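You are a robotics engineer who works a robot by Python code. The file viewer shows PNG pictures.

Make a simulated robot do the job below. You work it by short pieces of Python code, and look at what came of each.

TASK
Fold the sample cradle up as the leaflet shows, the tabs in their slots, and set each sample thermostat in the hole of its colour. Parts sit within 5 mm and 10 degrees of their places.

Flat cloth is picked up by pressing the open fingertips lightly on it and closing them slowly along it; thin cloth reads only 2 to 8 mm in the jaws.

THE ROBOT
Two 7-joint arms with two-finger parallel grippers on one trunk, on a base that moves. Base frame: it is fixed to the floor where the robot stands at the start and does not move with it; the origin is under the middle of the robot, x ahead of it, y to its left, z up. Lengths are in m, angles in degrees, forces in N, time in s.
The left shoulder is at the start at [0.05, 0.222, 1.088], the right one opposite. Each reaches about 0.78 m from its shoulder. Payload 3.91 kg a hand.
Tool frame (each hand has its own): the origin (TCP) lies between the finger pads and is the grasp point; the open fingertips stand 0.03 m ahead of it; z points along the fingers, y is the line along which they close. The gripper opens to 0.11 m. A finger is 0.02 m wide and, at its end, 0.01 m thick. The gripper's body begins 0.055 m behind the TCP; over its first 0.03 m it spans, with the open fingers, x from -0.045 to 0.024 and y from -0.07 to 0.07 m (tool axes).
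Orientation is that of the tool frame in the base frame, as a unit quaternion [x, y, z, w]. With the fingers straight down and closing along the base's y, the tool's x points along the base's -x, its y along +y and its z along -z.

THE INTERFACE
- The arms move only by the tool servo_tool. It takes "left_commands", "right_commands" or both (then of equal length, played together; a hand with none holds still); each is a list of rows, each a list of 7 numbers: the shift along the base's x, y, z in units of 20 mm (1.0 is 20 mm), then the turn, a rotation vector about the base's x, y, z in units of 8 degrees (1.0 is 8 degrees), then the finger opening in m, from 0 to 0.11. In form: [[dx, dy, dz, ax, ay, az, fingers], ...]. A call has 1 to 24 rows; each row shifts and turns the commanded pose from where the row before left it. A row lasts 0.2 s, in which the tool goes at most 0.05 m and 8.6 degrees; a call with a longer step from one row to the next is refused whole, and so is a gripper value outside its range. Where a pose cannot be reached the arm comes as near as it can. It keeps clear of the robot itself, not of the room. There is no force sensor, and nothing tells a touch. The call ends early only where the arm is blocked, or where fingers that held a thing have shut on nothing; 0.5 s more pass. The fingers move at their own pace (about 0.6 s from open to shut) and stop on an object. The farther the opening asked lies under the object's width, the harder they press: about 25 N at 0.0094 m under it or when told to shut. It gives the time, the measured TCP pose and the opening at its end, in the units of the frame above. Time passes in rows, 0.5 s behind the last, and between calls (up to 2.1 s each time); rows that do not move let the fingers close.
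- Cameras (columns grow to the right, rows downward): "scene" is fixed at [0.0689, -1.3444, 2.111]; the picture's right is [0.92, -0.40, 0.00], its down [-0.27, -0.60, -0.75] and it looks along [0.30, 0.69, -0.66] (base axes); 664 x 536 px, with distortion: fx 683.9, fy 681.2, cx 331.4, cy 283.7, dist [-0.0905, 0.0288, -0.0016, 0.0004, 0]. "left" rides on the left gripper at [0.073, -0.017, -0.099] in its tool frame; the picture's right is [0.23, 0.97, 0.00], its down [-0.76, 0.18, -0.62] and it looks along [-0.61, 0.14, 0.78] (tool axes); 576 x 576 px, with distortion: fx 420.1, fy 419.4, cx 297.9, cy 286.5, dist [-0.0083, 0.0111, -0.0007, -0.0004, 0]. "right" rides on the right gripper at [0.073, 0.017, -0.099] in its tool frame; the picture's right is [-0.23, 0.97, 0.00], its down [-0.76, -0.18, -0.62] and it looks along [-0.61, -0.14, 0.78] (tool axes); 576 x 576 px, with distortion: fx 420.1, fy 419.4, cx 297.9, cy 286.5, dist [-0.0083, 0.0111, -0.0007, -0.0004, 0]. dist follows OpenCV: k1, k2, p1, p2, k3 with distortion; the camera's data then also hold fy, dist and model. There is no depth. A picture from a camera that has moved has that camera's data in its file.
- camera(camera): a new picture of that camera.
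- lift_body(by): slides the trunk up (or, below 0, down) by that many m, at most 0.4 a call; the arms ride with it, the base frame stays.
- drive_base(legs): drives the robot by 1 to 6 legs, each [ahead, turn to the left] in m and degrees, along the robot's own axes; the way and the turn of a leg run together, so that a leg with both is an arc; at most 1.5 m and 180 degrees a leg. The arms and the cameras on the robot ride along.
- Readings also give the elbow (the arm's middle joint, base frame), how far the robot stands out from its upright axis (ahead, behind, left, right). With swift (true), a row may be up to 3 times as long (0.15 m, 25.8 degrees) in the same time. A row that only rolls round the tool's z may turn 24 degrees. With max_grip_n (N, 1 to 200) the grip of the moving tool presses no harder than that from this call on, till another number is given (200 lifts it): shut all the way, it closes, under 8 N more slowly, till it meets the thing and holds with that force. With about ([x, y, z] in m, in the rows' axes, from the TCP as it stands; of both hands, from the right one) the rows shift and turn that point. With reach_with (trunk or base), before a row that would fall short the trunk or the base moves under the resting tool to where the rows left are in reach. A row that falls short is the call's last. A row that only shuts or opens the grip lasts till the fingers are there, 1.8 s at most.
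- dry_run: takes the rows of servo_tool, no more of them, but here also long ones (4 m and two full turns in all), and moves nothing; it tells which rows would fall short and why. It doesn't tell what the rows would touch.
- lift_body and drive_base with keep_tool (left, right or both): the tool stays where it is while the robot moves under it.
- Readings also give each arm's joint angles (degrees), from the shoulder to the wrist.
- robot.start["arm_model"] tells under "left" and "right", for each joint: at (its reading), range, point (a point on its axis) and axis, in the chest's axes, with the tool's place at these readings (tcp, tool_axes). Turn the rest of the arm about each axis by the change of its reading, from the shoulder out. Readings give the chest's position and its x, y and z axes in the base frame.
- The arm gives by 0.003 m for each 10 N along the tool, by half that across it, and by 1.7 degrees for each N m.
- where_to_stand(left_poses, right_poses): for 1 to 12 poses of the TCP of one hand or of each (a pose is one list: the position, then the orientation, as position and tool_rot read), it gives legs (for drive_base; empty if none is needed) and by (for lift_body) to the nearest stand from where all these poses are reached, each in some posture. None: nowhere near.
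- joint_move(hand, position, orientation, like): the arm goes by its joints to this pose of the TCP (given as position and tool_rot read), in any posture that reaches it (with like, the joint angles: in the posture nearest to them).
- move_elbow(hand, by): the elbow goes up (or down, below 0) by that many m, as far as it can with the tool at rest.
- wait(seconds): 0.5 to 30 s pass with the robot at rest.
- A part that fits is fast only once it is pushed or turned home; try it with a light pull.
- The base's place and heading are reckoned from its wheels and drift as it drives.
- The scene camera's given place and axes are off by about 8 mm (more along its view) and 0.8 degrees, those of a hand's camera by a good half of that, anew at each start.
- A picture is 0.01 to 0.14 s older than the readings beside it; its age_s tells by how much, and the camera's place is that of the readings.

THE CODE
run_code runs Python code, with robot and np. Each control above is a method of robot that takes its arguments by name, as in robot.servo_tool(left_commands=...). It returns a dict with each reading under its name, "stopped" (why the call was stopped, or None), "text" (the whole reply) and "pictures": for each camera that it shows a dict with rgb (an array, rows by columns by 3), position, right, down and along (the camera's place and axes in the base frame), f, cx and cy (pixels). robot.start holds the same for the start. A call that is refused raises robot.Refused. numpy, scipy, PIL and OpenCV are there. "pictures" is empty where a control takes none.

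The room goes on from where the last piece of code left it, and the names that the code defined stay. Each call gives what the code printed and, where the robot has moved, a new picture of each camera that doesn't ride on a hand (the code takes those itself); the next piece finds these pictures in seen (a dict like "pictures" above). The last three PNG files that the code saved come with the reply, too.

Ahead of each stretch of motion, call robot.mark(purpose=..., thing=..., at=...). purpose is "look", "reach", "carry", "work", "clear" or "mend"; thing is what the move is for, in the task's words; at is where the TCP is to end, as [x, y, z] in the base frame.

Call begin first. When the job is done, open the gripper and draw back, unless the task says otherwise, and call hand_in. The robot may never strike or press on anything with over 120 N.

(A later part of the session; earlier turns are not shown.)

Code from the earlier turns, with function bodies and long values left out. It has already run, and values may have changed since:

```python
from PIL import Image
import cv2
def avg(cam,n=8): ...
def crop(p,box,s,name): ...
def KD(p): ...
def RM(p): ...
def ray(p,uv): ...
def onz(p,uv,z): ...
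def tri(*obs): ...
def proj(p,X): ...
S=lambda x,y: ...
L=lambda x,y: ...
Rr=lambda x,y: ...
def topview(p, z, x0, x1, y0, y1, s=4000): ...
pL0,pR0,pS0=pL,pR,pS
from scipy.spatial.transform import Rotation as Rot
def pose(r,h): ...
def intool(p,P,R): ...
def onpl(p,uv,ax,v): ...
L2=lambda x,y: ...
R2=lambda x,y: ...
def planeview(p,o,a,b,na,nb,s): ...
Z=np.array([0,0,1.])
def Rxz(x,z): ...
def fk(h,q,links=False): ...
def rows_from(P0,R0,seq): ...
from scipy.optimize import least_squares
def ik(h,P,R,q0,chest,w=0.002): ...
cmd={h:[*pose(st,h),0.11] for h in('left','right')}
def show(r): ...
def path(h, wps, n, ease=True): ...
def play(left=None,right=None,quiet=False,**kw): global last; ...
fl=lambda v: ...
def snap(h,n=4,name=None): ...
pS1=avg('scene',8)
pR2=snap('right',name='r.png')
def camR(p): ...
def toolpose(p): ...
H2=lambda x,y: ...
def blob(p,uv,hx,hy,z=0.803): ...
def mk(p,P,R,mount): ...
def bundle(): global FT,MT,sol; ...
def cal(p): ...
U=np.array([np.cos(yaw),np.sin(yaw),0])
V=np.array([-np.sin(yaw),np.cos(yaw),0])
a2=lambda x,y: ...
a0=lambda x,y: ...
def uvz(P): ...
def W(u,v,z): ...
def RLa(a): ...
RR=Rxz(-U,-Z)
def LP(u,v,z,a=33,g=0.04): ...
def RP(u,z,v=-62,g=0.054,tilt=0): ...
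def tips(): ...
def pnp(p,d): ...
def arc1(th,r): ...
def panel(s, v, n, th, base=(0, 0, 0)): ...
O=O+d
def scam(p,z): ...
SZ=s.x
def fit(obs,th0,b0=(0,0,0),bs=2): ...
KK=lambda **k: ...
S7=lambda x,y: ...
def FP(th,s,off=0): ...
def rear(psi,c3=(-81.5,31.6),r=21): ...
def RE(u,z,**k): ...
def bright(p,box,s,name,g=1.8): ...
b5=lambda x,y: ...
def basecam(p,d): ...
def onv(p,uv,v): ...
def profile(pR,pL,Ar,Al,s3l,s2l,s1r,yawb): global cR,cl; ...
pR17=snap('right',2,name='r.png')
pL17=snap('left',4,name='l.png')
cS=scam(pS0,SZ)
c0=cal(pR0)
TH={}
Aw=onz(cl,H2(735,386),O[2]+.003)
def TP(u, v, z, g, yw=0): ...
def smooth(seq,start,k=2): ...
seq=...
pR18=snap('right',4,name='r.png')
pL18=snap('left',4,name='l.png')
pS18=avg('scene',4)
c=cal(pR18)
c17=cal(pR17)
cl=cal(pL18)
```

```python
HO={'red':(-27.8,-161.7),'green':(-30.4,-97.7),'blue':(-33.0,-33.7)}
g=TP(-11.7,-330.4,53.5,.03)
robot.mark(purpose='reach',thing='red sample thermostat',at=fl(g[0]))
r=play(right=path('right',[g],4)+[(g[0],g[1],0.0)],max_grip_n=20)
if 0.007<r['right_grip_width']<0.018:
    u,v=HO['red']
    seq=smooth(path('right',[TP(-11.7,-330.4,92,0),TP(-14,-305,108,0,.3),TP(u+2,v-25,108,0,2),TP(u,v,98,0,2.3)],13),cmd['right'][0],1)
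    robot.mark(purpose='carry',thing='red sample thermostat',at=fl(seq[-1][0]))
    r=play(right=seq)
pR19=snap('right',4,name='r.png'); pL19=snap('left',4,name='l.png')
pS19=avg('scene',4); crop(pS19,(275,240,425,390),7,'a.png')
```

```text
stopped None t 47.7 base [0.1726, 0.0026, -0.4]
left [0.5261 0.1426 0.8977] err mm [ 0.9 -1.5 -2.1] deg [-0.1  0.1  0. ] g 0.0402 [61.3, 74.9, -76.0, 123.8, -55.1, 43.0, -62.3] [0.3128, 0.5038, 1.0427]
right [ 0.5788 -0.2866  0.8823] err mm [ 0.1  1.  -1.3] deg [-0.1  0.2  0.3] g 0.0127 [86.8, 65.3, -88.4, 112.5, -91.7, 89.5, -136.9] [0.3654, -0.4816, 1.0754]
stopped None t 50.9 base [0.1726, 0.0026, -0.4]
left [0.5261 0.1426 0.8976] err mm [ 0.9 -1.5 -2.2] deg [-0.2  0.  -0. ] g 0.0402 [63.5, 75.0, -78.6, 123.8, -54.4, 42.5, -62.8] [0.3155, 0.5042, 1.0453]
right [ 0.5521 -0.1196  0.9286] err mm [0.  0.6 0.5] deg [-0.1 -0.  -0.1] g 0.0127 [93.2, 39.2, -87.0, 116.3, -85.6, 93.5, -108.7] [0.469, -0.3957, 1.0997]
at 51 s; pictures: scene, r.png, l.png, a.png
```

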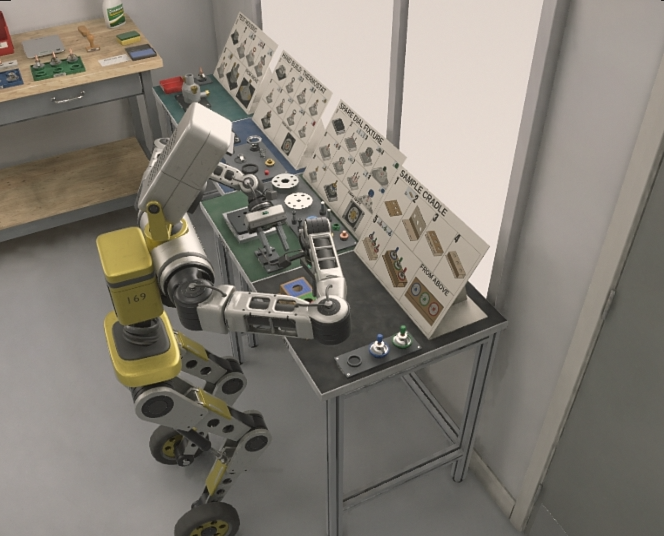

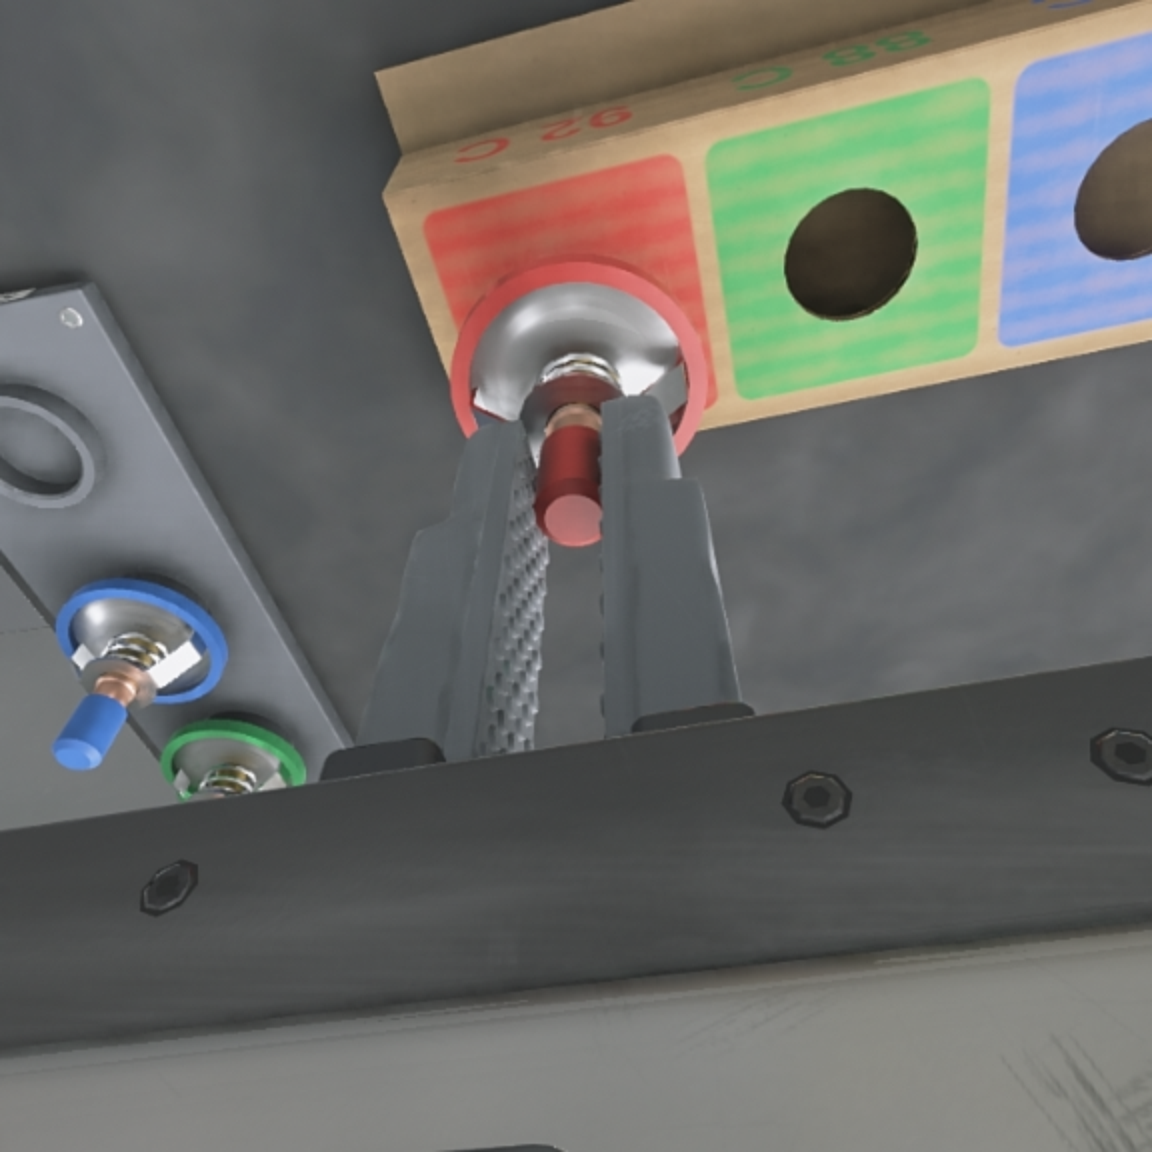

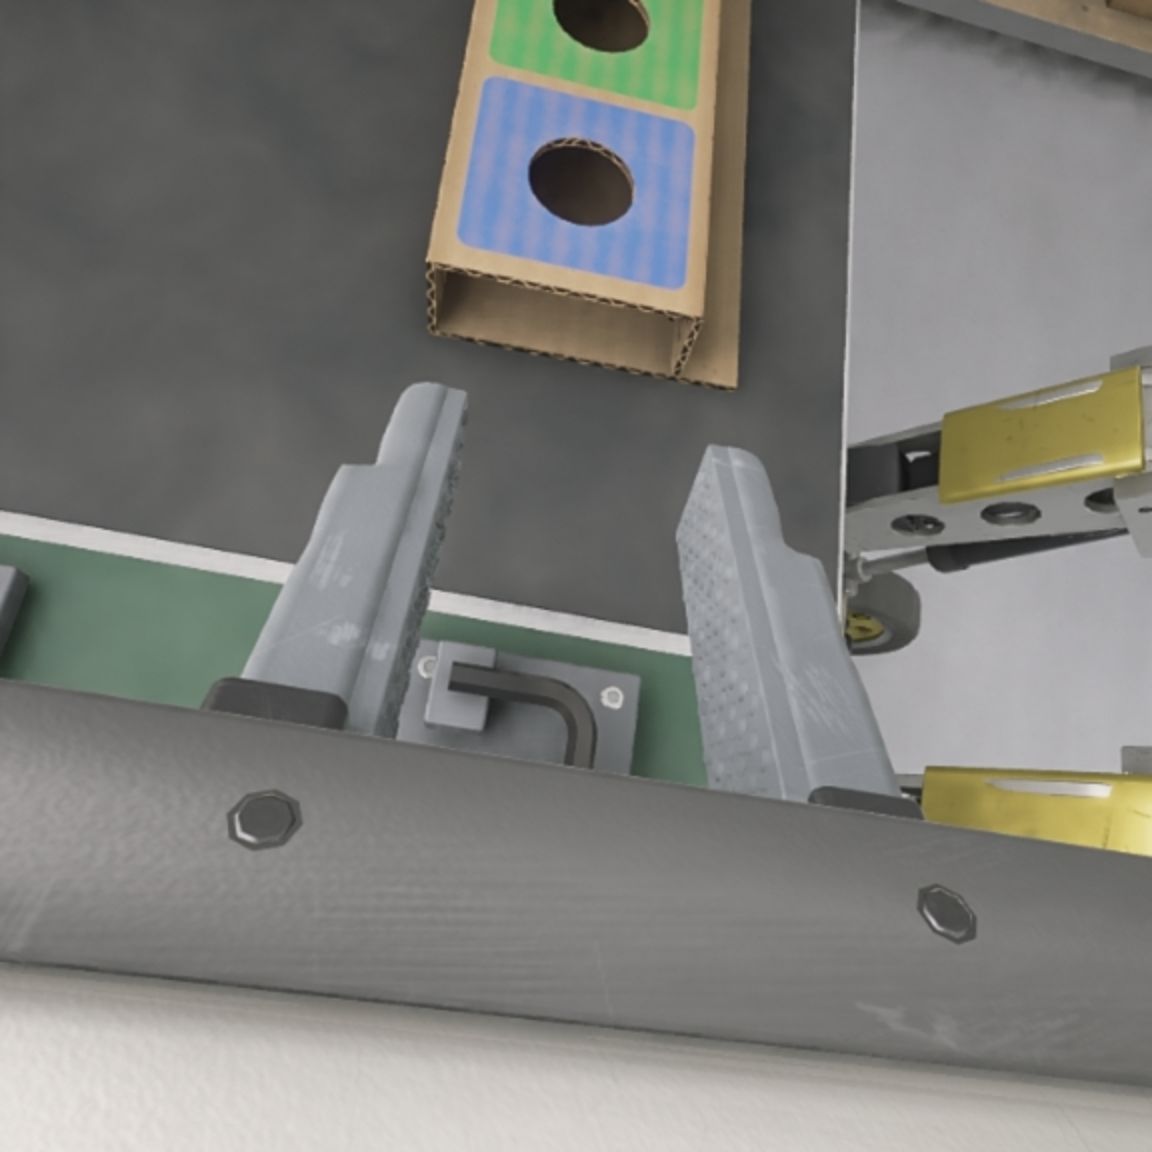

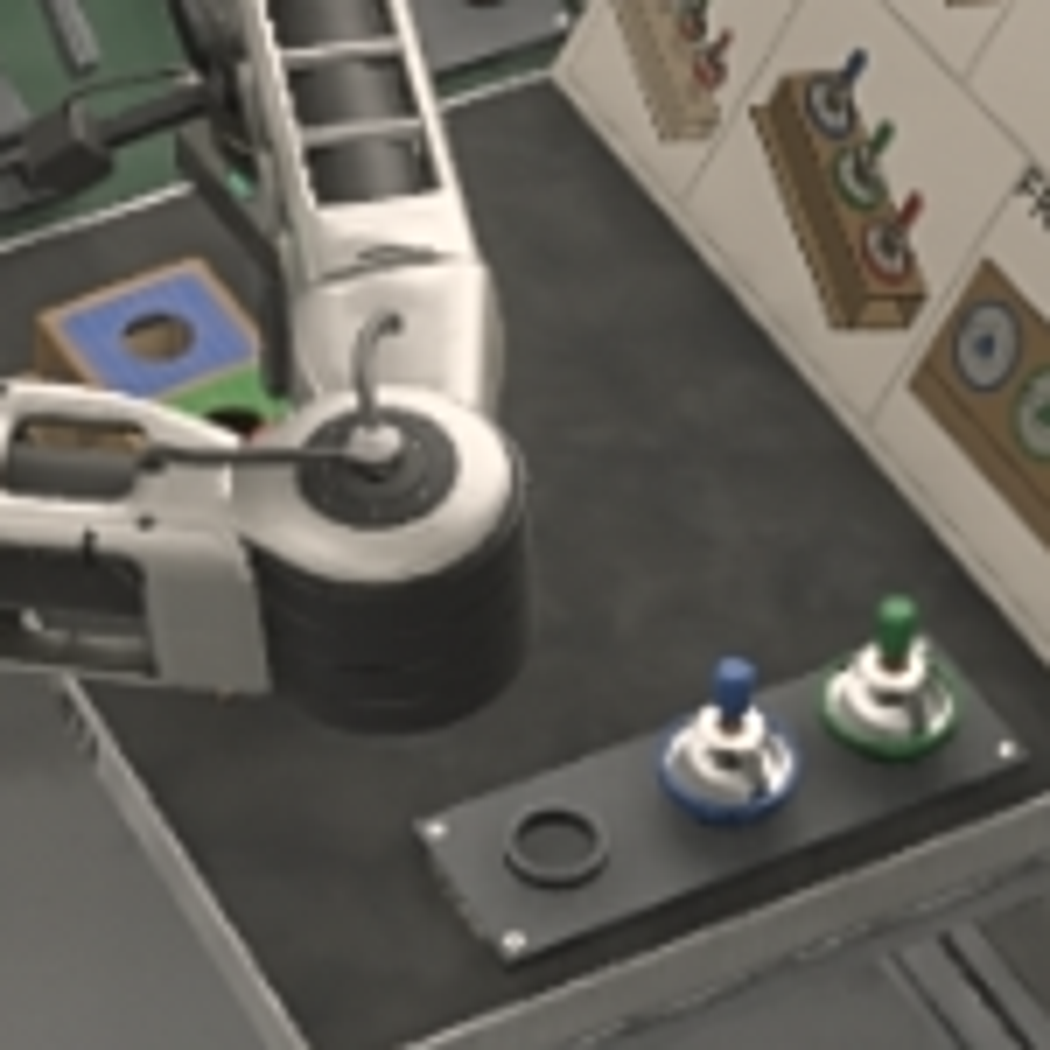

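```python
def colmask(p,nm):
    hsv=cv2.cvtColor(p['rgb'],cv2.COLOR_RGB2HSV).astype(int); h={'red':0,'green':66,'blue':110}[nm]
    dh=np.abs((hsv[...,0]-h+90)%180-90); return np.where(dh<15,hsv[...,1],0).astype(np.float32)
def flange(p,nm,u,v,z):
    c=cal(p); m=colmask(p,nm); pts=[]
    for a in np.radians(np.arange(100,261,5)):
        rr=np.arange(17,27,.1); uv=proj(c,[W(u+q*np.cos(a),v+q*np.sin(a),z) for q in rr]).astype(np.float32)
        s=cv2.remap(m,uv[None,:,0],uv[None,:,1],cv2.INTER_LINEAR)[0]
        if s.max()>80 and s[0]<60: pts.append(uv[np.argmax(s>0.6*s.max())])
    def f(x): return np.array([np.linalg.norm(uvz(onz(c,q,O[2]+z/1000))[:2]-x[:2])-x[2] for q in pts])
    s=least_squares(f,[u,v,22.7],loss='soft_l1',f_scale=.2); print('flange',nm,s.x.round(2),len(pts),np.median(abs(s.fun)).round(2)); return s.x
def hole(p,u,v):
    c=cal(p); im=planeview(c,W(u+25,v+25,33),-V,-U,.05,.05,8000); m=(im.max(2)<150).astype(np.uint8)
    n,lab=cv2.connectedComponents(m); (cx,cy),rad=cv2.minEnclosingCircle(cv2.findNonZero((lab==lab[200,200]).astype(np.uint8)))
    print('hole',round(u+25-cy/8,1),round(v+25-cx/8,1),round(rad/8,2))
flange(pR18,'red',-11.7,-330.4,22); flange(pR18,'blue',60.5,-330.4,22)
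flange(pR19,'red',-27.8,-161.7,22+45.8); hole(pR19,*HO['green'])
flange(pR19,'blue',60.5,-330.4,22); flange(pR19,'green',131,-330.4,22)
print(uvz(onz(cal(pR19),H2(374,73),O[2]+.003)),uvz(toolpose(pR19)[0]))
```

```text
flange red [ -10.63 -330.23   22.83] 33 0.08
flange blue [  62.63 -329.89   23.57] 28 0.08
flange red [ -25.09 -161.12   23.12] 33 0.03
hole -29.5 -97.1 15.28
flange blue [  61.75 -332.18   21.16] 33 0.16
flange green [ 132.5  -332.31   22.03] 33 0.08
[ -82.4744 -199.8367    3.    ] [ -27.6361 -161.1121  128.839 ]
at 51 s; pictures: none, as the robot has not moved
```

```python
u,v=HO['red']; g=TP(u-0.3,v,66,0,2.3)
robot.mark(purpose='carry',thing='red sample thermostat',at=fl(g[0]))
r=play(right=path('right',[g],6))
pR20=snap('right',4,name='r.png')
flange(pR20,'red',u,v,39); hole(pR20,*HO['green']); print(uvz(toolpose(pR20)[0]))
```

```text
stopped None t 52.4 base [0.1726, 0.0026, -0.4]
left [0.5261 0.1427 0.8977] err mm [ 0.9 -1.4 -2.1] deg [-0.2  0.  -0. ] g 0.0402 [63.5, 75.1, -78.6, 123.8, -54.4, 42.5, -62.8] [0.3155, 0.5042, 1.0453]
right [ 0.5507 -0.1197  0.8973] err mm [-1.1  0.5  1.2] deg [-0.1 -0.  -0.1] g 0.0127 [89.6, 39.4, -89.3, 116.8, -90.1, 90.7, -108.5] [0.4662, -0.3934, 1.0855]
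flange red [ -28.35 -161.13   22.46] 33 0.06
hole -30.7 -97.4 15.28
[ -29.1534 -161.3796   97.0796]
at 52 s; pictures: scene, r.png
```

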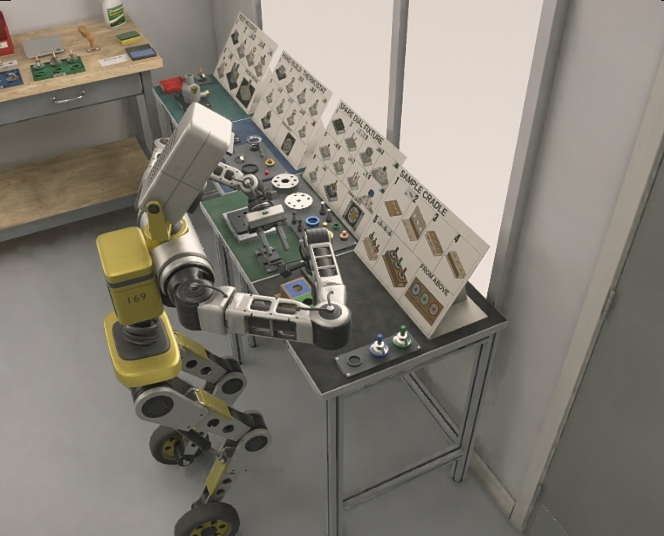

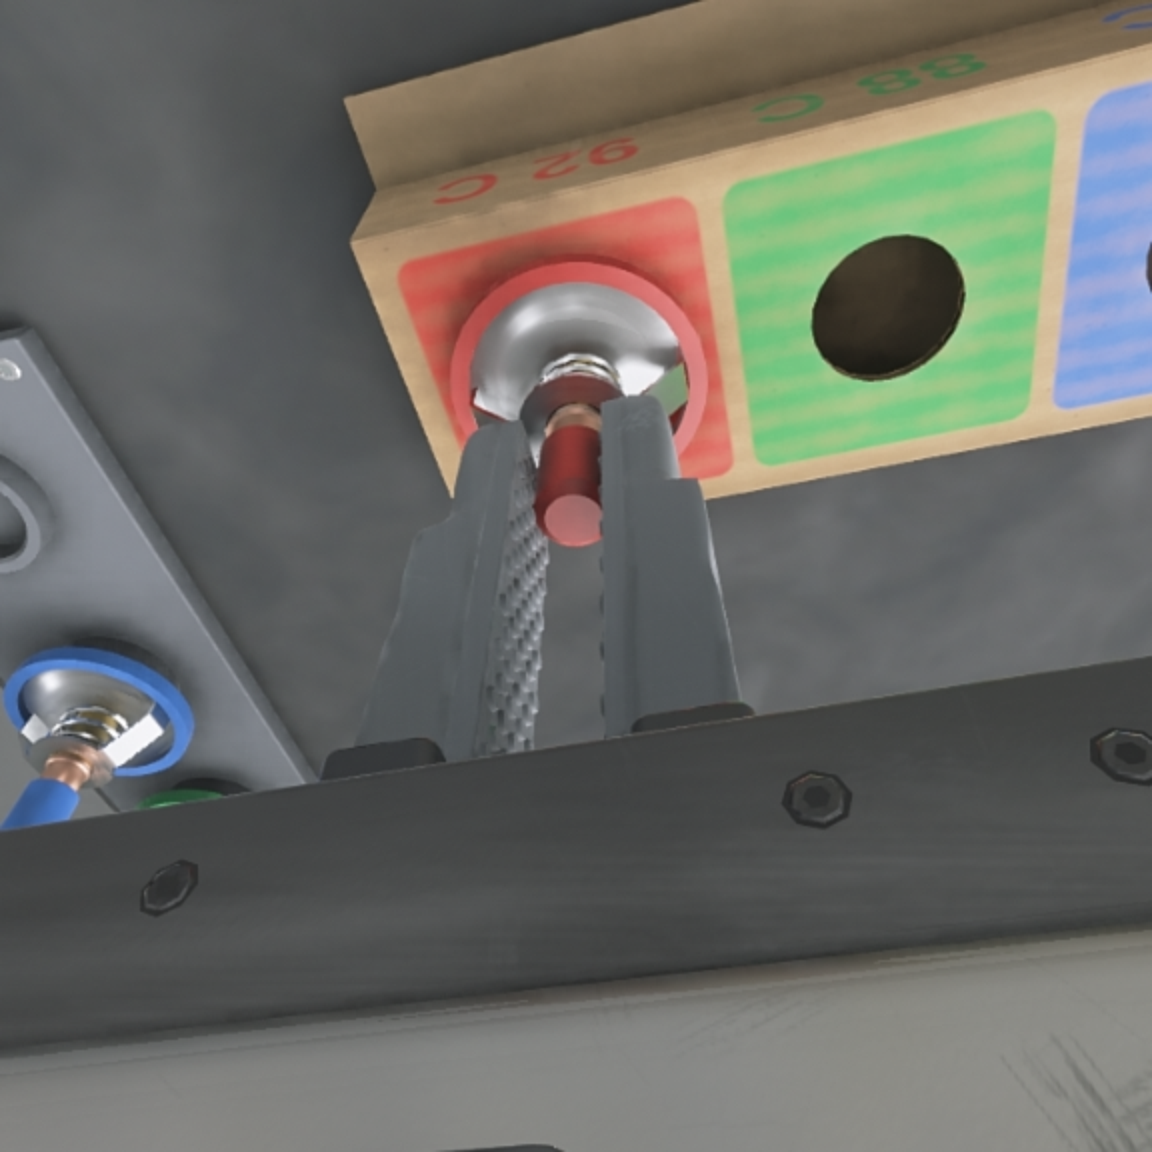

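```python
u,v=HO['red']
g=TP(u-0.3,v,67,.035,2.3)
robot.mark(purpose='clear',thing='red sample thermostat',at=fl(g[0]))
r=play(right=[(cmd['right'][0],cmd['right'][1],.035)],quiet=True)
seq=smooth(path('right',[TP(u+6,v,92,.035,2.3),TP(u+35,v-25,104,.035,2),TP(118,-315,98,.035),TP(132.3,-330.5,82,.035)],12),cmd['right'][0],1)
robot.mark(purpose='reach',thing='green sample thermostat',at=fl(seq[-1][0]))
r=play(right=seq)
pR21=snap('right',4,name='r.png'); fg=flange(pR21,'green',132.3,-330.5,24.5); print(uvz(toolpose(pR21)[0]))
crop(avg('scene',4),(275,240,425,390),7,'a.png')
```

```text
stopped None t 55.8 base [0.1726, 0.0026, -0.4]
left [0.5261 0.1426 0.8977] err mm [ 0.9 -1.5 -2.1] deg [-0.2  0.  -0. ] g 0.0402 [63.5, 75.1, -78.6, 123.8, -54.4, 42.5, -62.8] [0.3155, 0.5042, 1.0453]
right [ 0.7222 -0.2787  0.9116] err mm [-0.3 -0.1 -0.5] deg [ 0.1 -0.1  0.3] g 0.0348 [90.2, 41.5, -86.9, 71.4, -90.8, 92.9, -154.2] [0.4639, -0.4041, 1.085]
flange green [ 128.77 -329.64   22.49] 33 0.1
[ 131.9626 -330.5079  111.4987]
at 56 s; pictures: scene, r.png, a.png
```

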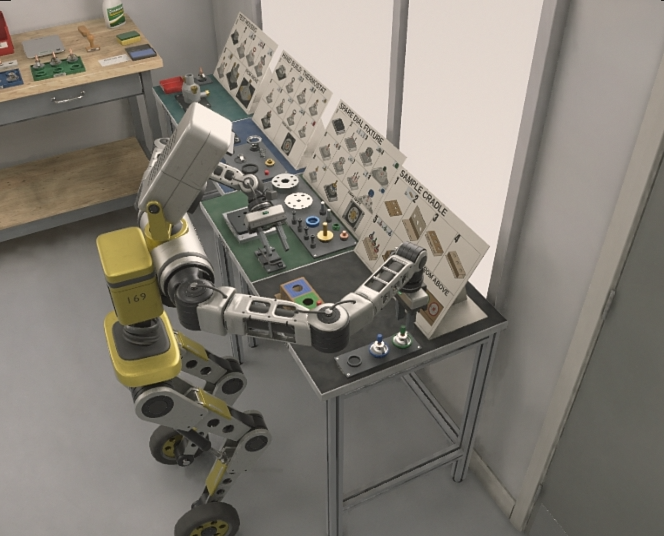

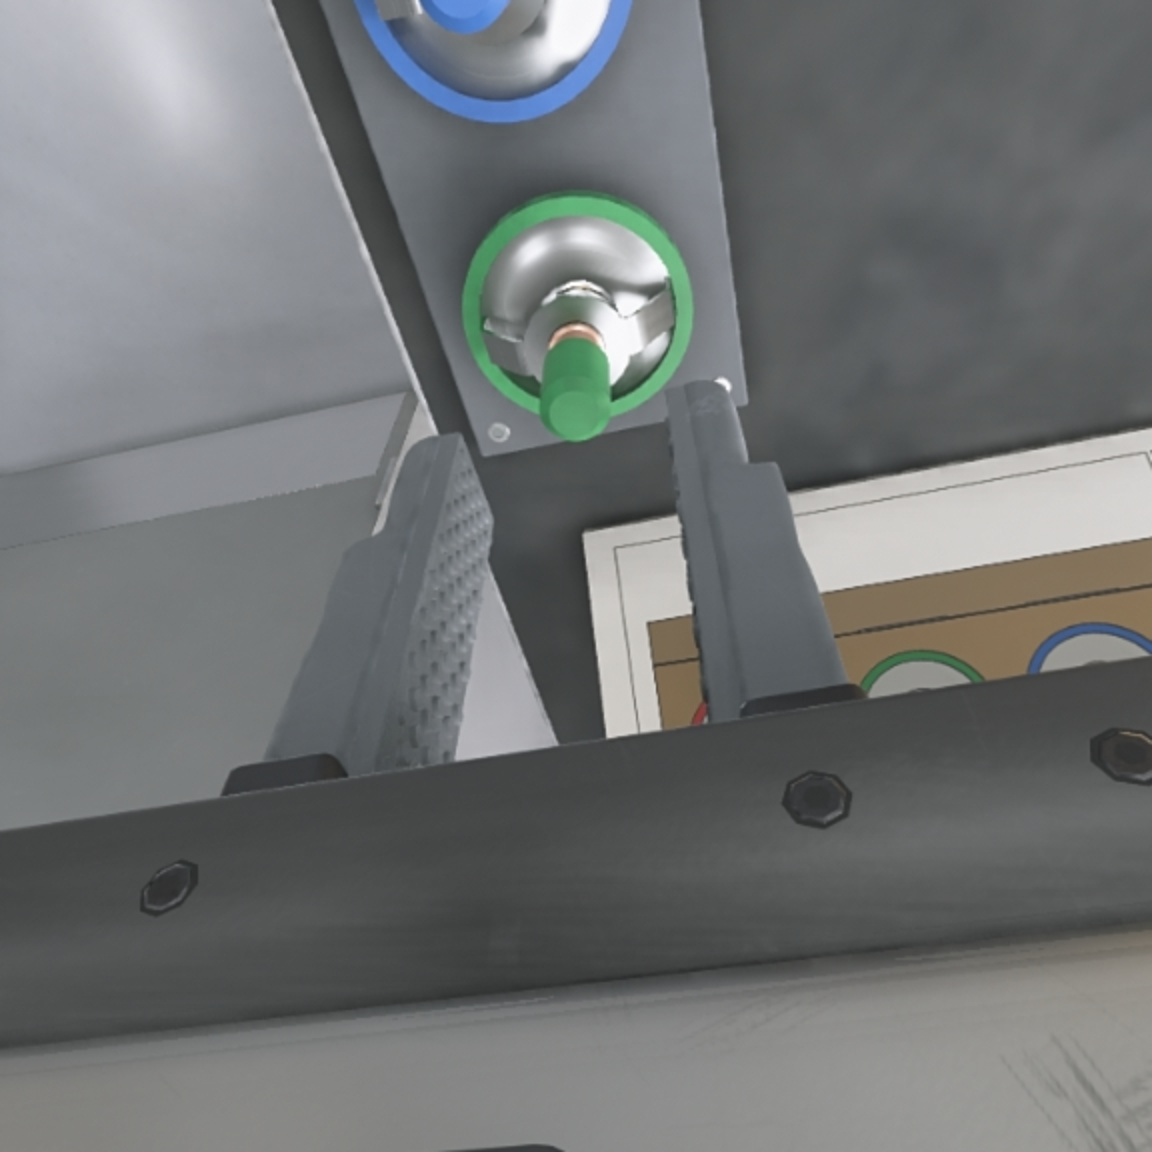

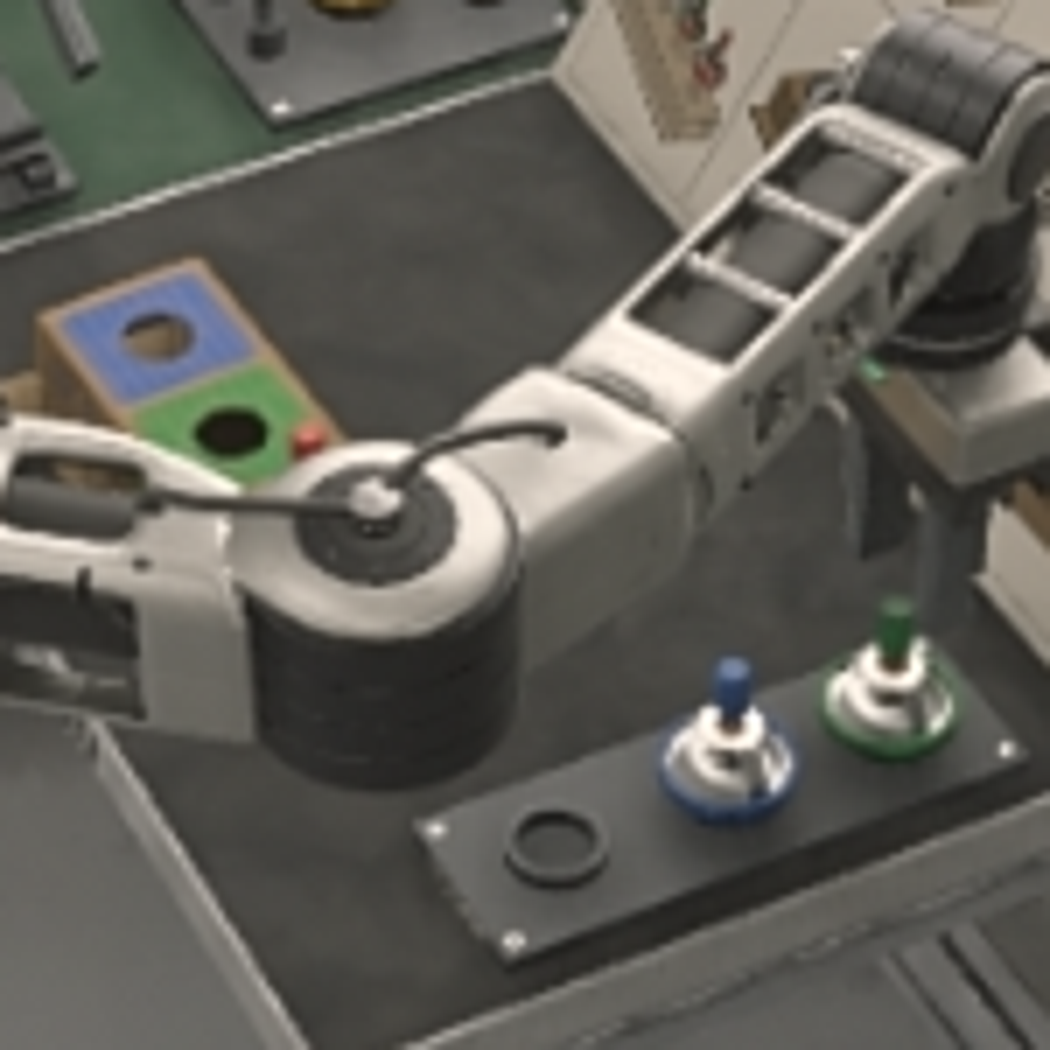

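```python
g=TP(128.3,-330.0,53.5,.03)
robot.mark(purpose='reach',thing='green sample thermostat',at=fl(g[0]))
r=play(right=path('right',[g],4)+[(g[0],g[1],0.0)],max_grip_n=20); zg=uvz(pose(r,'right')[0])[2]
if 0.007<r['right_grip_width']<0.018:
    u,v=HO['green']
    seq=smooth(path('right',[TP(128.3,-330,92,0),TP(118,-295,106,0,.3),TP(40,-125,106,0,2),TP(u+15,v-2,101,0,2.3),TP(u,v,91,0,2.3)],17),cmd['right'][0],1)
    robot.mark(purpose='carry',thing='green sample thermostat',at=fl(seq[-1][0]))
    r=play(right=seq)
    pR22=snap('right',4,name='r.png'); pL22=snap('left',4,name='l.png')
    t=uvz(toolpose(pR22)[0]); print(t); flange(pR22,'green',u,v,24.5+t[2]-zg); hole(pR22,*HO['blue']); flange(pR22,'red',*HO['red'],39)
```

```text
stopped None t 57.7 base [0.1726, 0.0026, -0.4]
left [0.5261 0.1426 0.8976] err mm [ 0.9 -1.5 -2.2] deg [-0.2  0.   0.1] g 0.0402 [63.5, 75.1, -78.6, 123.8, -54.4, 42.5, -62.8] [0.3155, 0.5042, 1.0453]
right [ 0.7194 -0.2774  0.8845] err mm [1.  1.  0.9] deg [ 0.1 -0.2  0.4] g 0.0125 [87.3, 42.1, -87.6, 72.6, -92.1, 89.7, -153.6] [0.4606, -0.4103, 1.0728]
stopped None t 61.7 base [0.1726, 0.0026, -0.4]
left [0.5262 0.1426 0.8976] err mm [ 1.  -1.5 -2.2] deg [-0.2  0.   0.1] g 0.0402 [63.6, 75.1, -78.6, 123.8, -54.4, 42.5, -62.8] [0.3155, 0.5042, 1.0453]
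right [ 0.5449 -0.0553  0.9208] err mm [-0.6  1.2 -0.3] deg [ 0.   0.  -0.1] g 0.0125 [91.5, 27.2, -86.6, 112.1, -87.2, 93.5, -101.0] [0.4986, -0.3408, 1.0936]
[-30.8536 -96.9832 120.7357]
flange green [-30.87 -96.99  22.43] 33 0.05
hole -32.6 -32.4 15.16
flange red [ -28.94 -159.52   21.25] 33 0.09
at 62 s; pictures: scene, r.png, l.png
```

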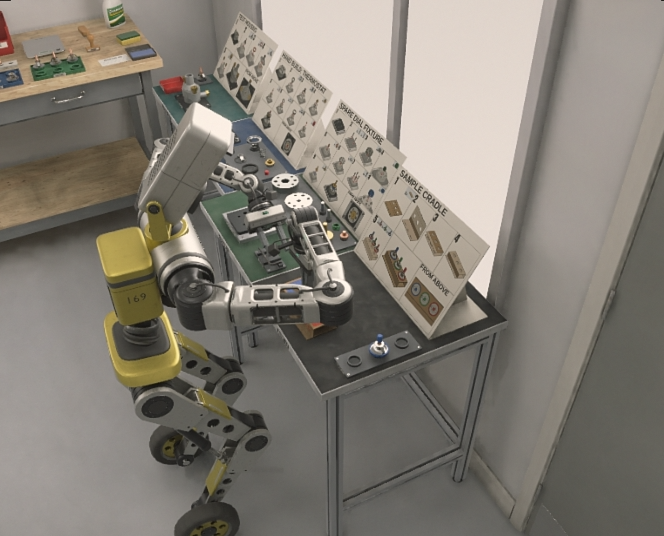

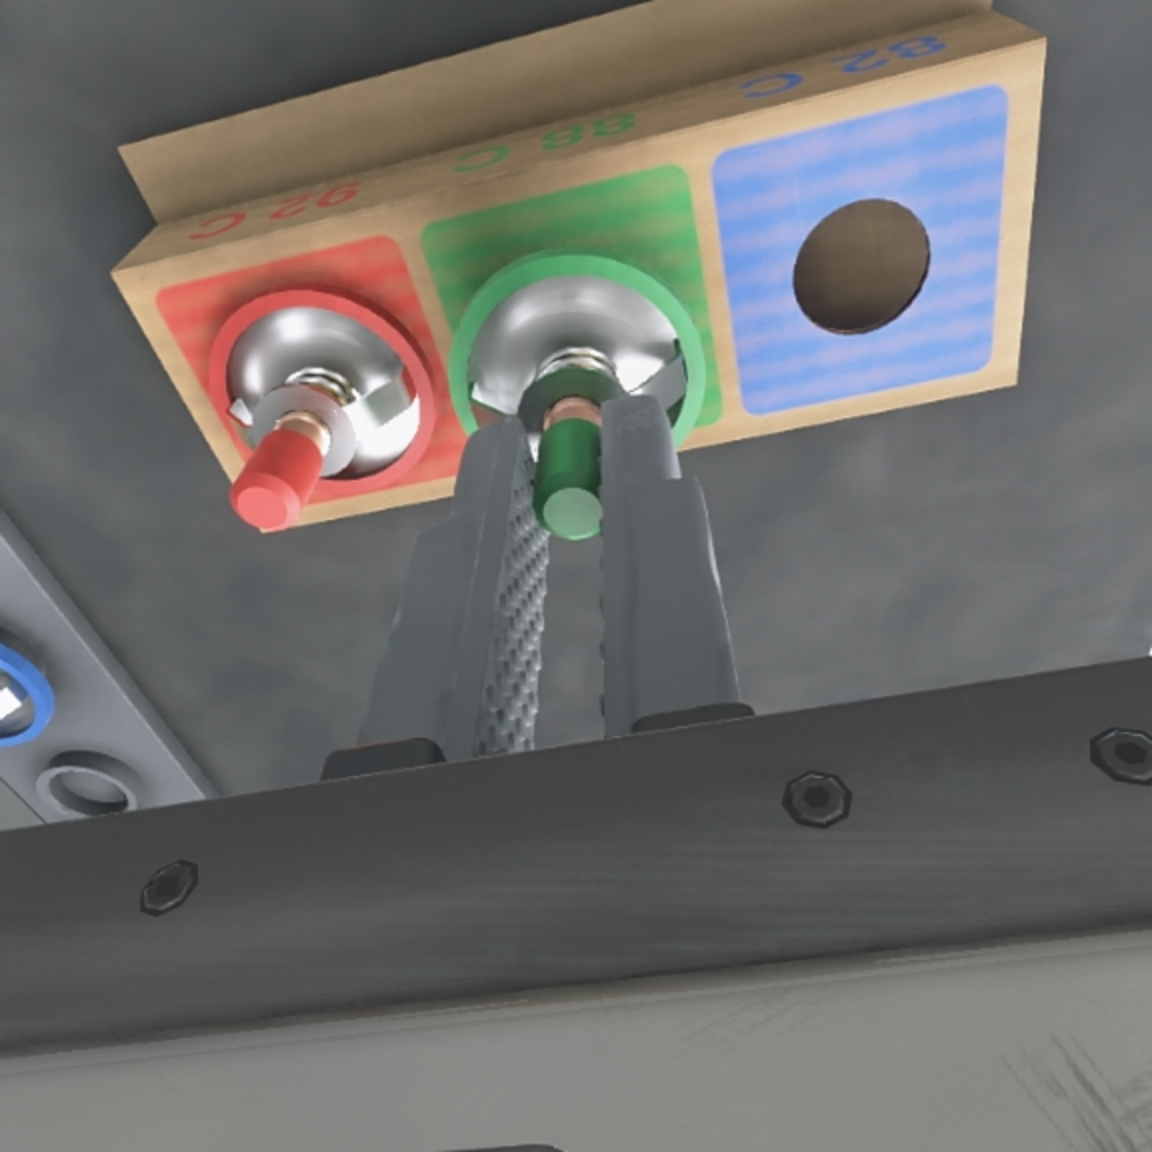

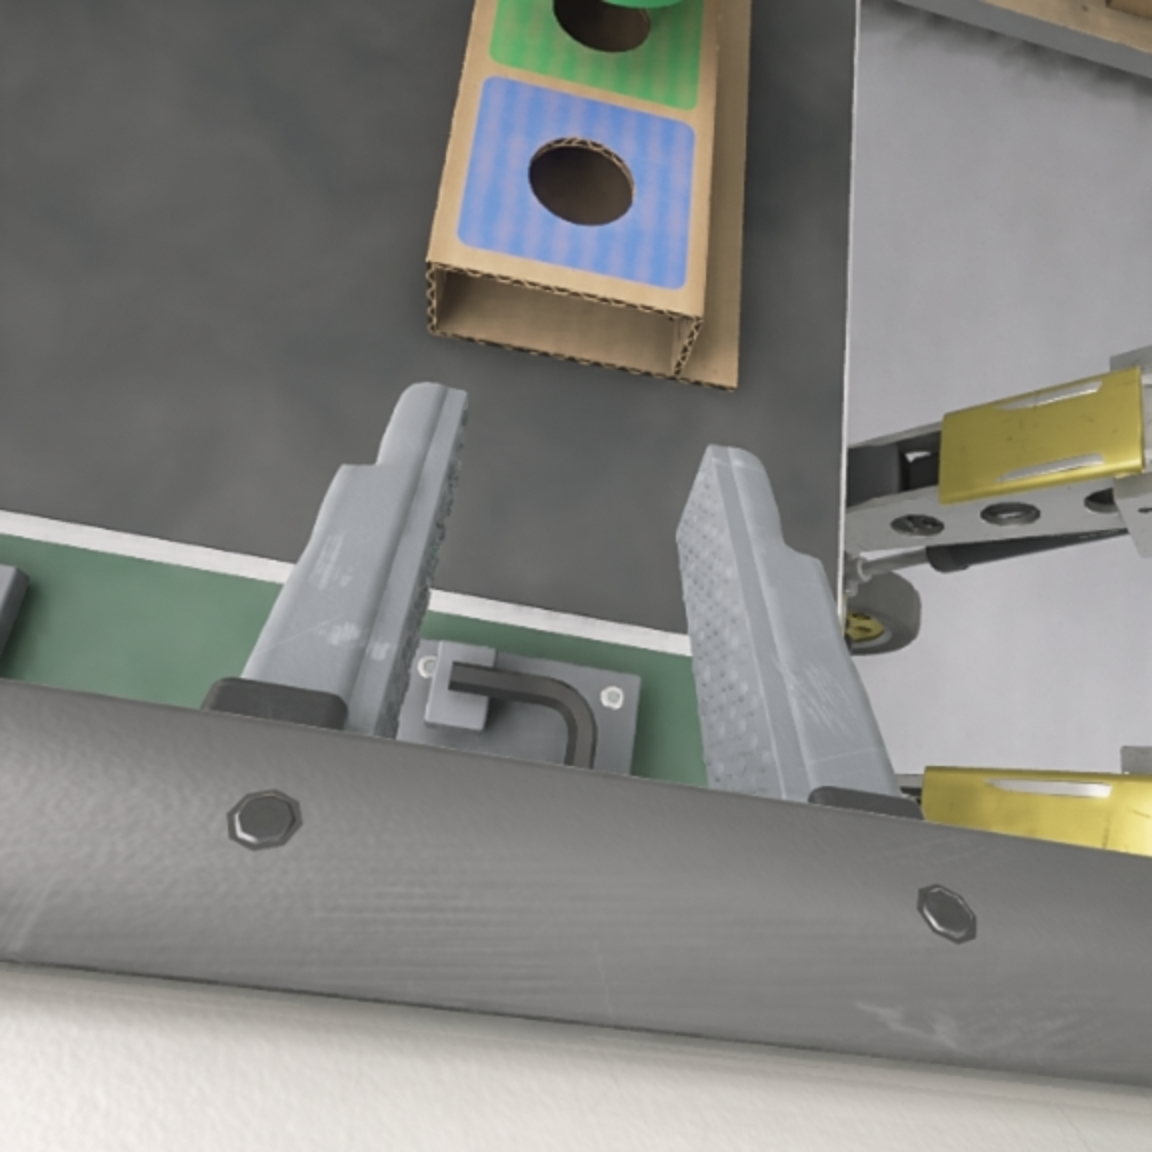

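```python
u,v=HO['green']; u+=0.9; v+=0.5; g=TP(u,v,66.8,0,2.3)
robot.mark(purpose='carry',thing='green sample thermostat',at=fl(g[0]))
r=play(right=path('right',[g],5))
pR23=snap('right',2,name='l.png'); f=flange(pR23,'green',u,v,39); hole(pR23,*HO['blue'])
if uvz(pose(r,'right')[0])[2]<100.5 and abs(f[2]-22.45)<0.35:
    robot.mark(purpose='clear',thing='green sample thermostat',at=fl(g[0]))
    r=play(right=[(cmd['right'][0],cmd['right'][1],.032)],quiet=True)
    seq=smooth(path('right',[TP(u+10,v,92,.032,2.3),TP(u+42,v-22,104,.032,2),TP(56,-310,98,.032),TP(60.5,-330.3,82,.032)],11),cmd['right'][0],1)
    robot.mark(purpose='reach',thing='blue sample thermostat',at=fl(seq[-1][0]))
    r=play(right=seq)
    pR24=snap('right',4,name='r.png'); fb=flange(pR24,'blue',60.5,-330.3,24.5); print(uvz(toolpose(pR24)[0]))
    crop(avg('scene',4),(275,240,425,390),7,'a.png')
```

```text
stopped None t 63.0 base [0.1726, 0.0026, -0.4]
left [0.5261 0.1426 0.8977] err mm [ 0.9 -1.5 -2.1] deg [-0.2  0.  -0. ] g 0.0402 [63.6, 75.1, -78.5, 123.8, -54.4, 42.6, -62.7] [0.3153, 0.5045, 1.0468]
right [ 0.5466 -0.0581  0.8969] err mm [ 0.3 -2.2  0. ] deg [-0.1 -0.1 -0.1] g 0.0125 [90.3, 27.2, -89.7, 112.0, -89.7, 90.5, -101.2] [0.499, -0.3408, 1.0875]
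flange green [-30.17 -98.26  22.44] 33 0.06
hole -32.8 -34.2 15.14
stopped None t 66.2 base [0.1726, 0.0026, -0.4]
left [0.5261 0.1426 0.8978] err mm [ 0.9 -1.5 -2. ] deg [-0.2  0.  -0. ] g 0.0402 [63.6, 75.1, -78.6, 123.8, -54.4, 42.5, -62.8] [0.3127, 0.5059, 1.0476]
right [ 0.6508 -0.2837  0.9116] err mm [ 0.  -0.8 -0.5] deg [ 0.  -0.2  0.2] g 0.0314 [90.6, 54.1, -87.7, 93.9, -89.6, 92.6, -143.9] [0.414, -0.4522, 1.0888]
flange blue [  59.8  -330.04   22.53] 33 0.06
[  59.8854 -330.7004  111.7514]
at 66 s; pictures: scene, l.png, r.png, a.png
```

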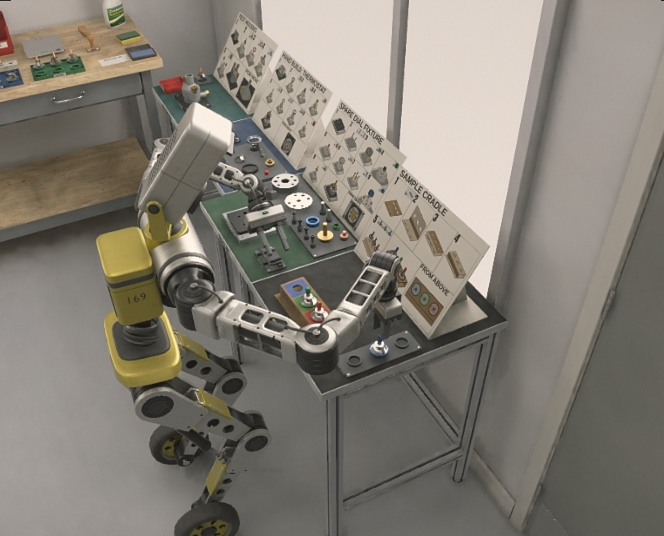

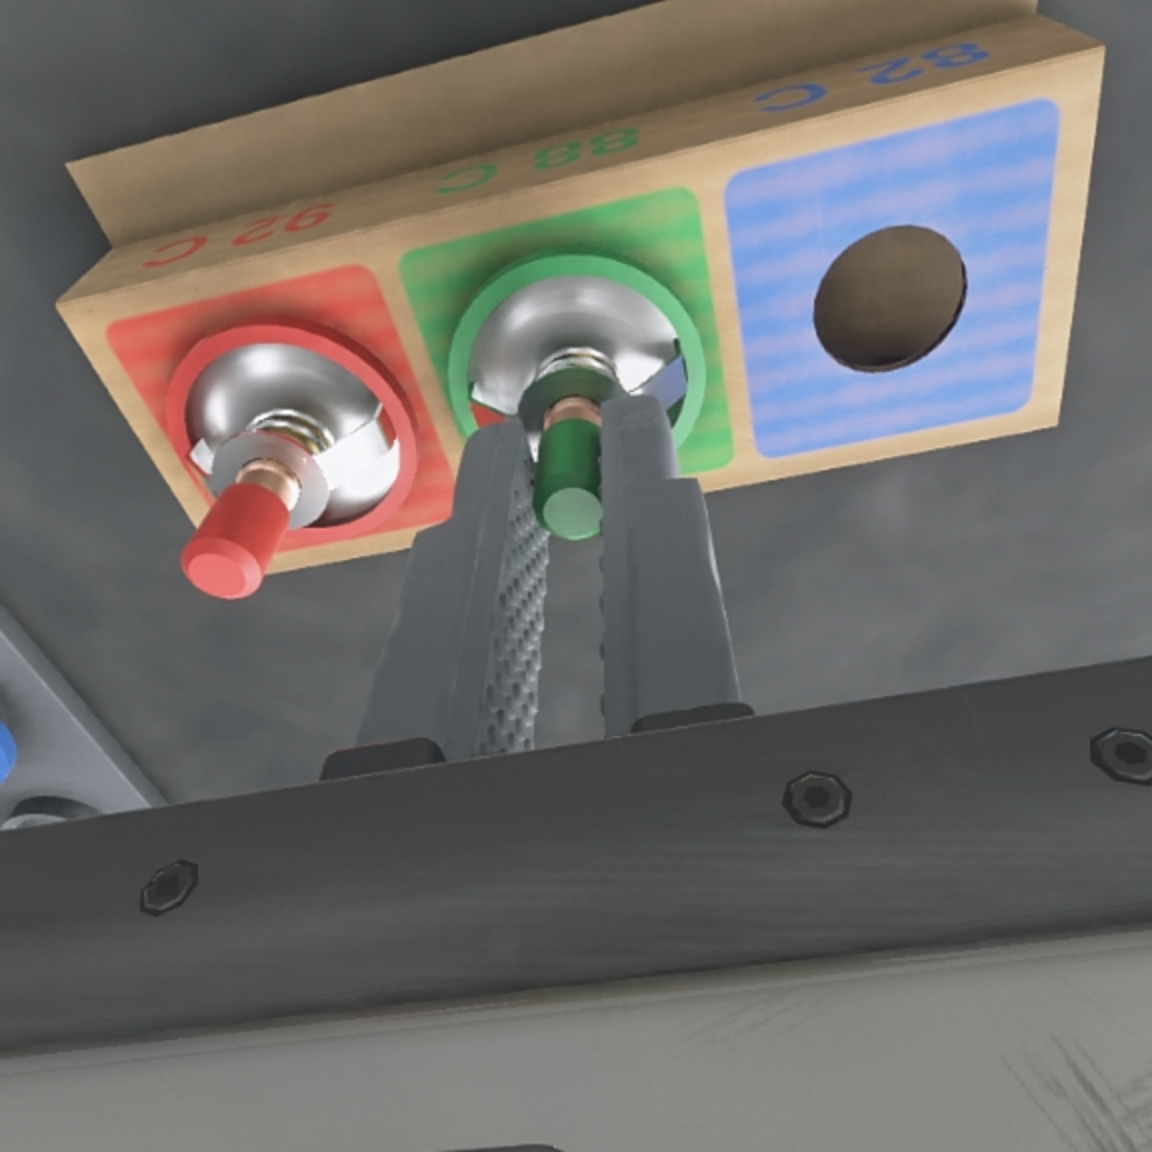

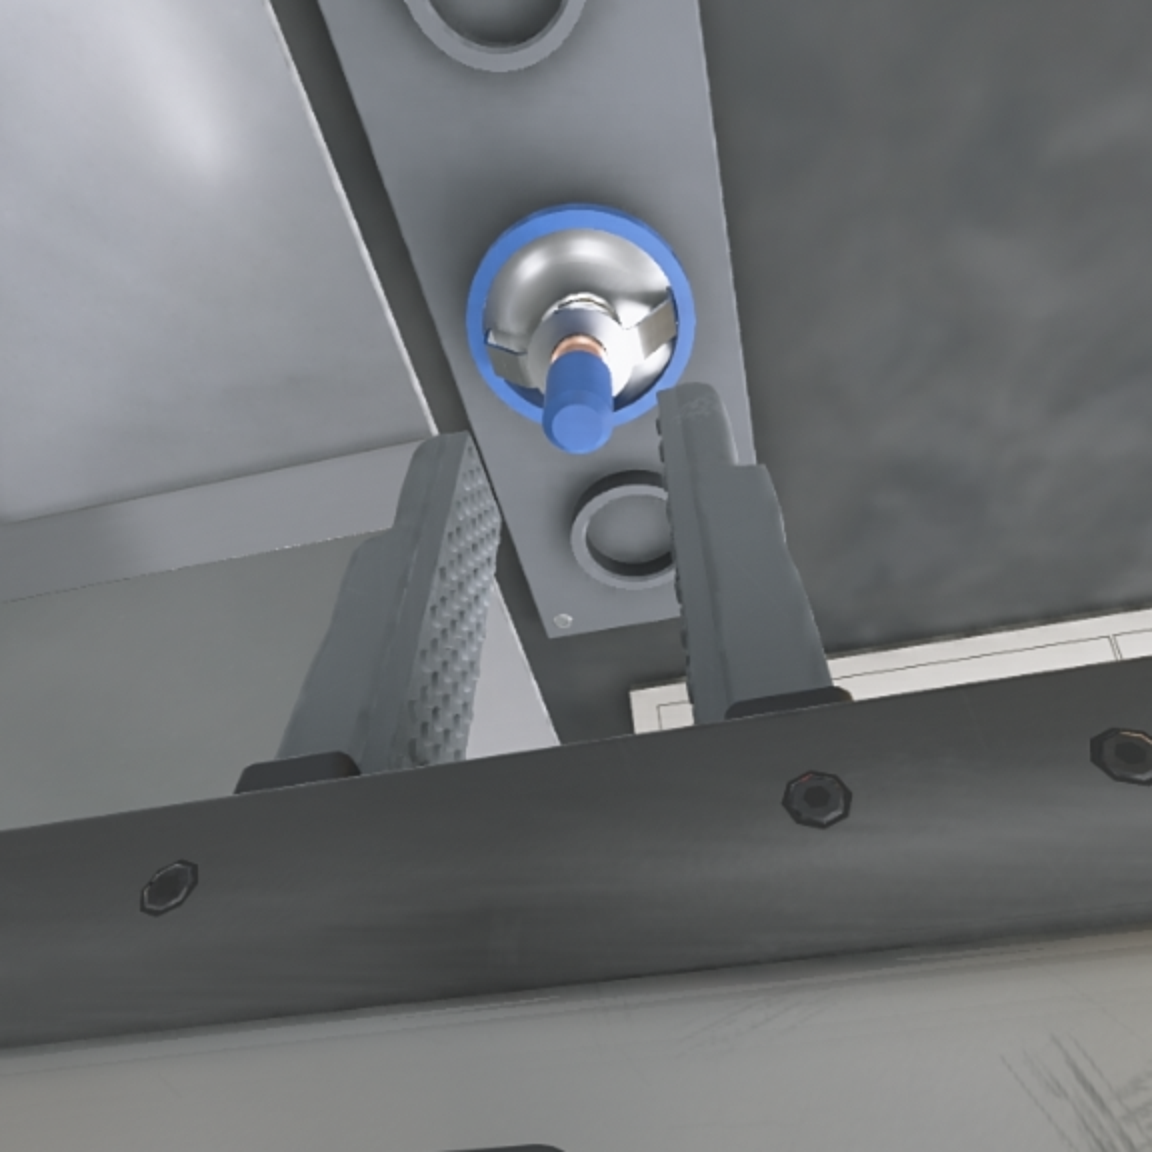

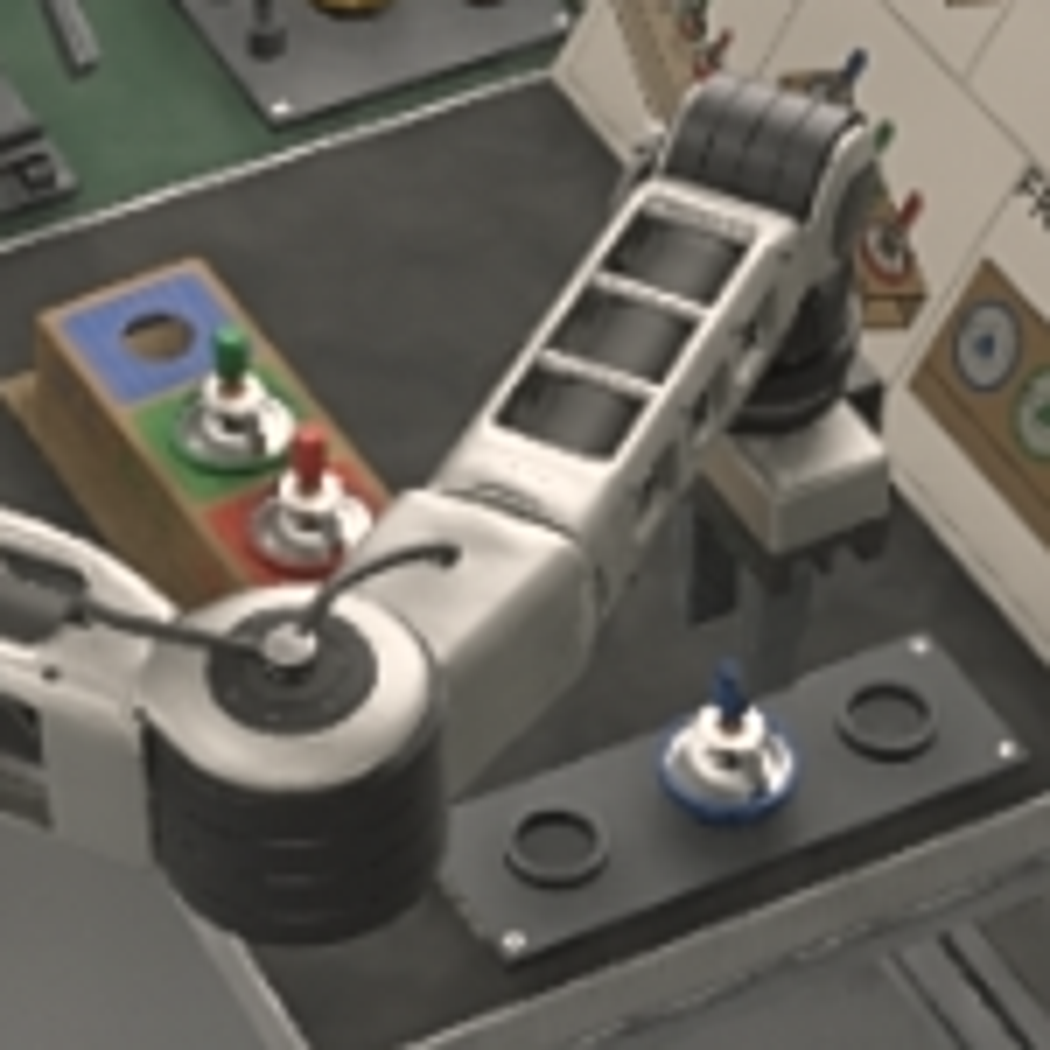

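```python
g=TP(60.0,-329.9,53.5,.032)
robot.mark(purpose='reach',thing='blue sample thermostat',at=fl(g[0]))
r=play(right=path('right',[g],4)+[(g[0],g[1],0.0)],max_grip_n=20); zg=uvz(pose(r,'right')[0])[2]
if 0.007<r['right_grip_width']<0.018:
    u,v=HO['blue']
    seq=smooth(path('right',[TP(60,-329.9,92,0),TP(58,-295,106,0,.3),TP(30,-65,106,0,2),TP(u+15,v-2,101,0,2.3),TP(u+.3,v+.3,91,0,2.3)],18),cmd['right'][0],1)
    robot.mark(purpose='carry',thing='blue sample thermostat',at=fl(seq[-1][0]))
    r=play(right=seq)
    pR25=snap('right',4,name='r.png'); pL25=snap('left',4,name='l.png')
    t=uvz(toolpose(pR25)[0]); print(t); flange(pR25,'blue',u,v,24.5+t[2]-zg); flange(pR25,'green',*HO['green'],39)
```

```text
stopped None t 68.3 base [0.1726, 0.0026, -0.4]
left [0.5261 0.1426 0.8976] err mm [ 0.9 -1.5 -2.2] deg [-0.1  0.  -0.1] g 0.0402 [63.6, 75.1, -78.6, 123.8, -54.4, 42.5, -62.8] [0.3127, 0.5059, 1.0476]
right [ 0.6491 -0.2828  0.884 ] err mm [-1.2 -0.2  0.4] deg [-0.1 -0.2  0.2] g 0.0124 [87.6, 54.2, -88.7, 94.4, -91.7, 89.3, -143.6] [0.4148, -0.4518, 1.0774]
stopped None t 72.5 base [0.1726, 0.0026, -0.4]
left [0.5261 0.1426 0.8976] err mm [ 0.9 -1.5 -2.2] deg [-0.2  0.  -0. ] g 0.0402 [63.6, 75.1, -78.6, 123.8, -54.4, 42.5, -62.8] [0.3127, 0.5059, 1.0476]
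right [0.5382 0.0078 0.9203] err mm [-0.9  0.3 -0.8] deg [0.  0.  0.3] g 0.0124 [91.9, 15.0, -87.1, 105.0, -87.4, 92.8, -96.2] [0.5185, -0.2795, 1.0951]
[-33.958  -33.6226 119.9504]
flange blue [-33.31 -33.56  22.4 ] 33 0.07
flange green [-30.67 -96.93  21.78] 33 0.04
at 73 s; pictures: scene, r.png, l.png
```

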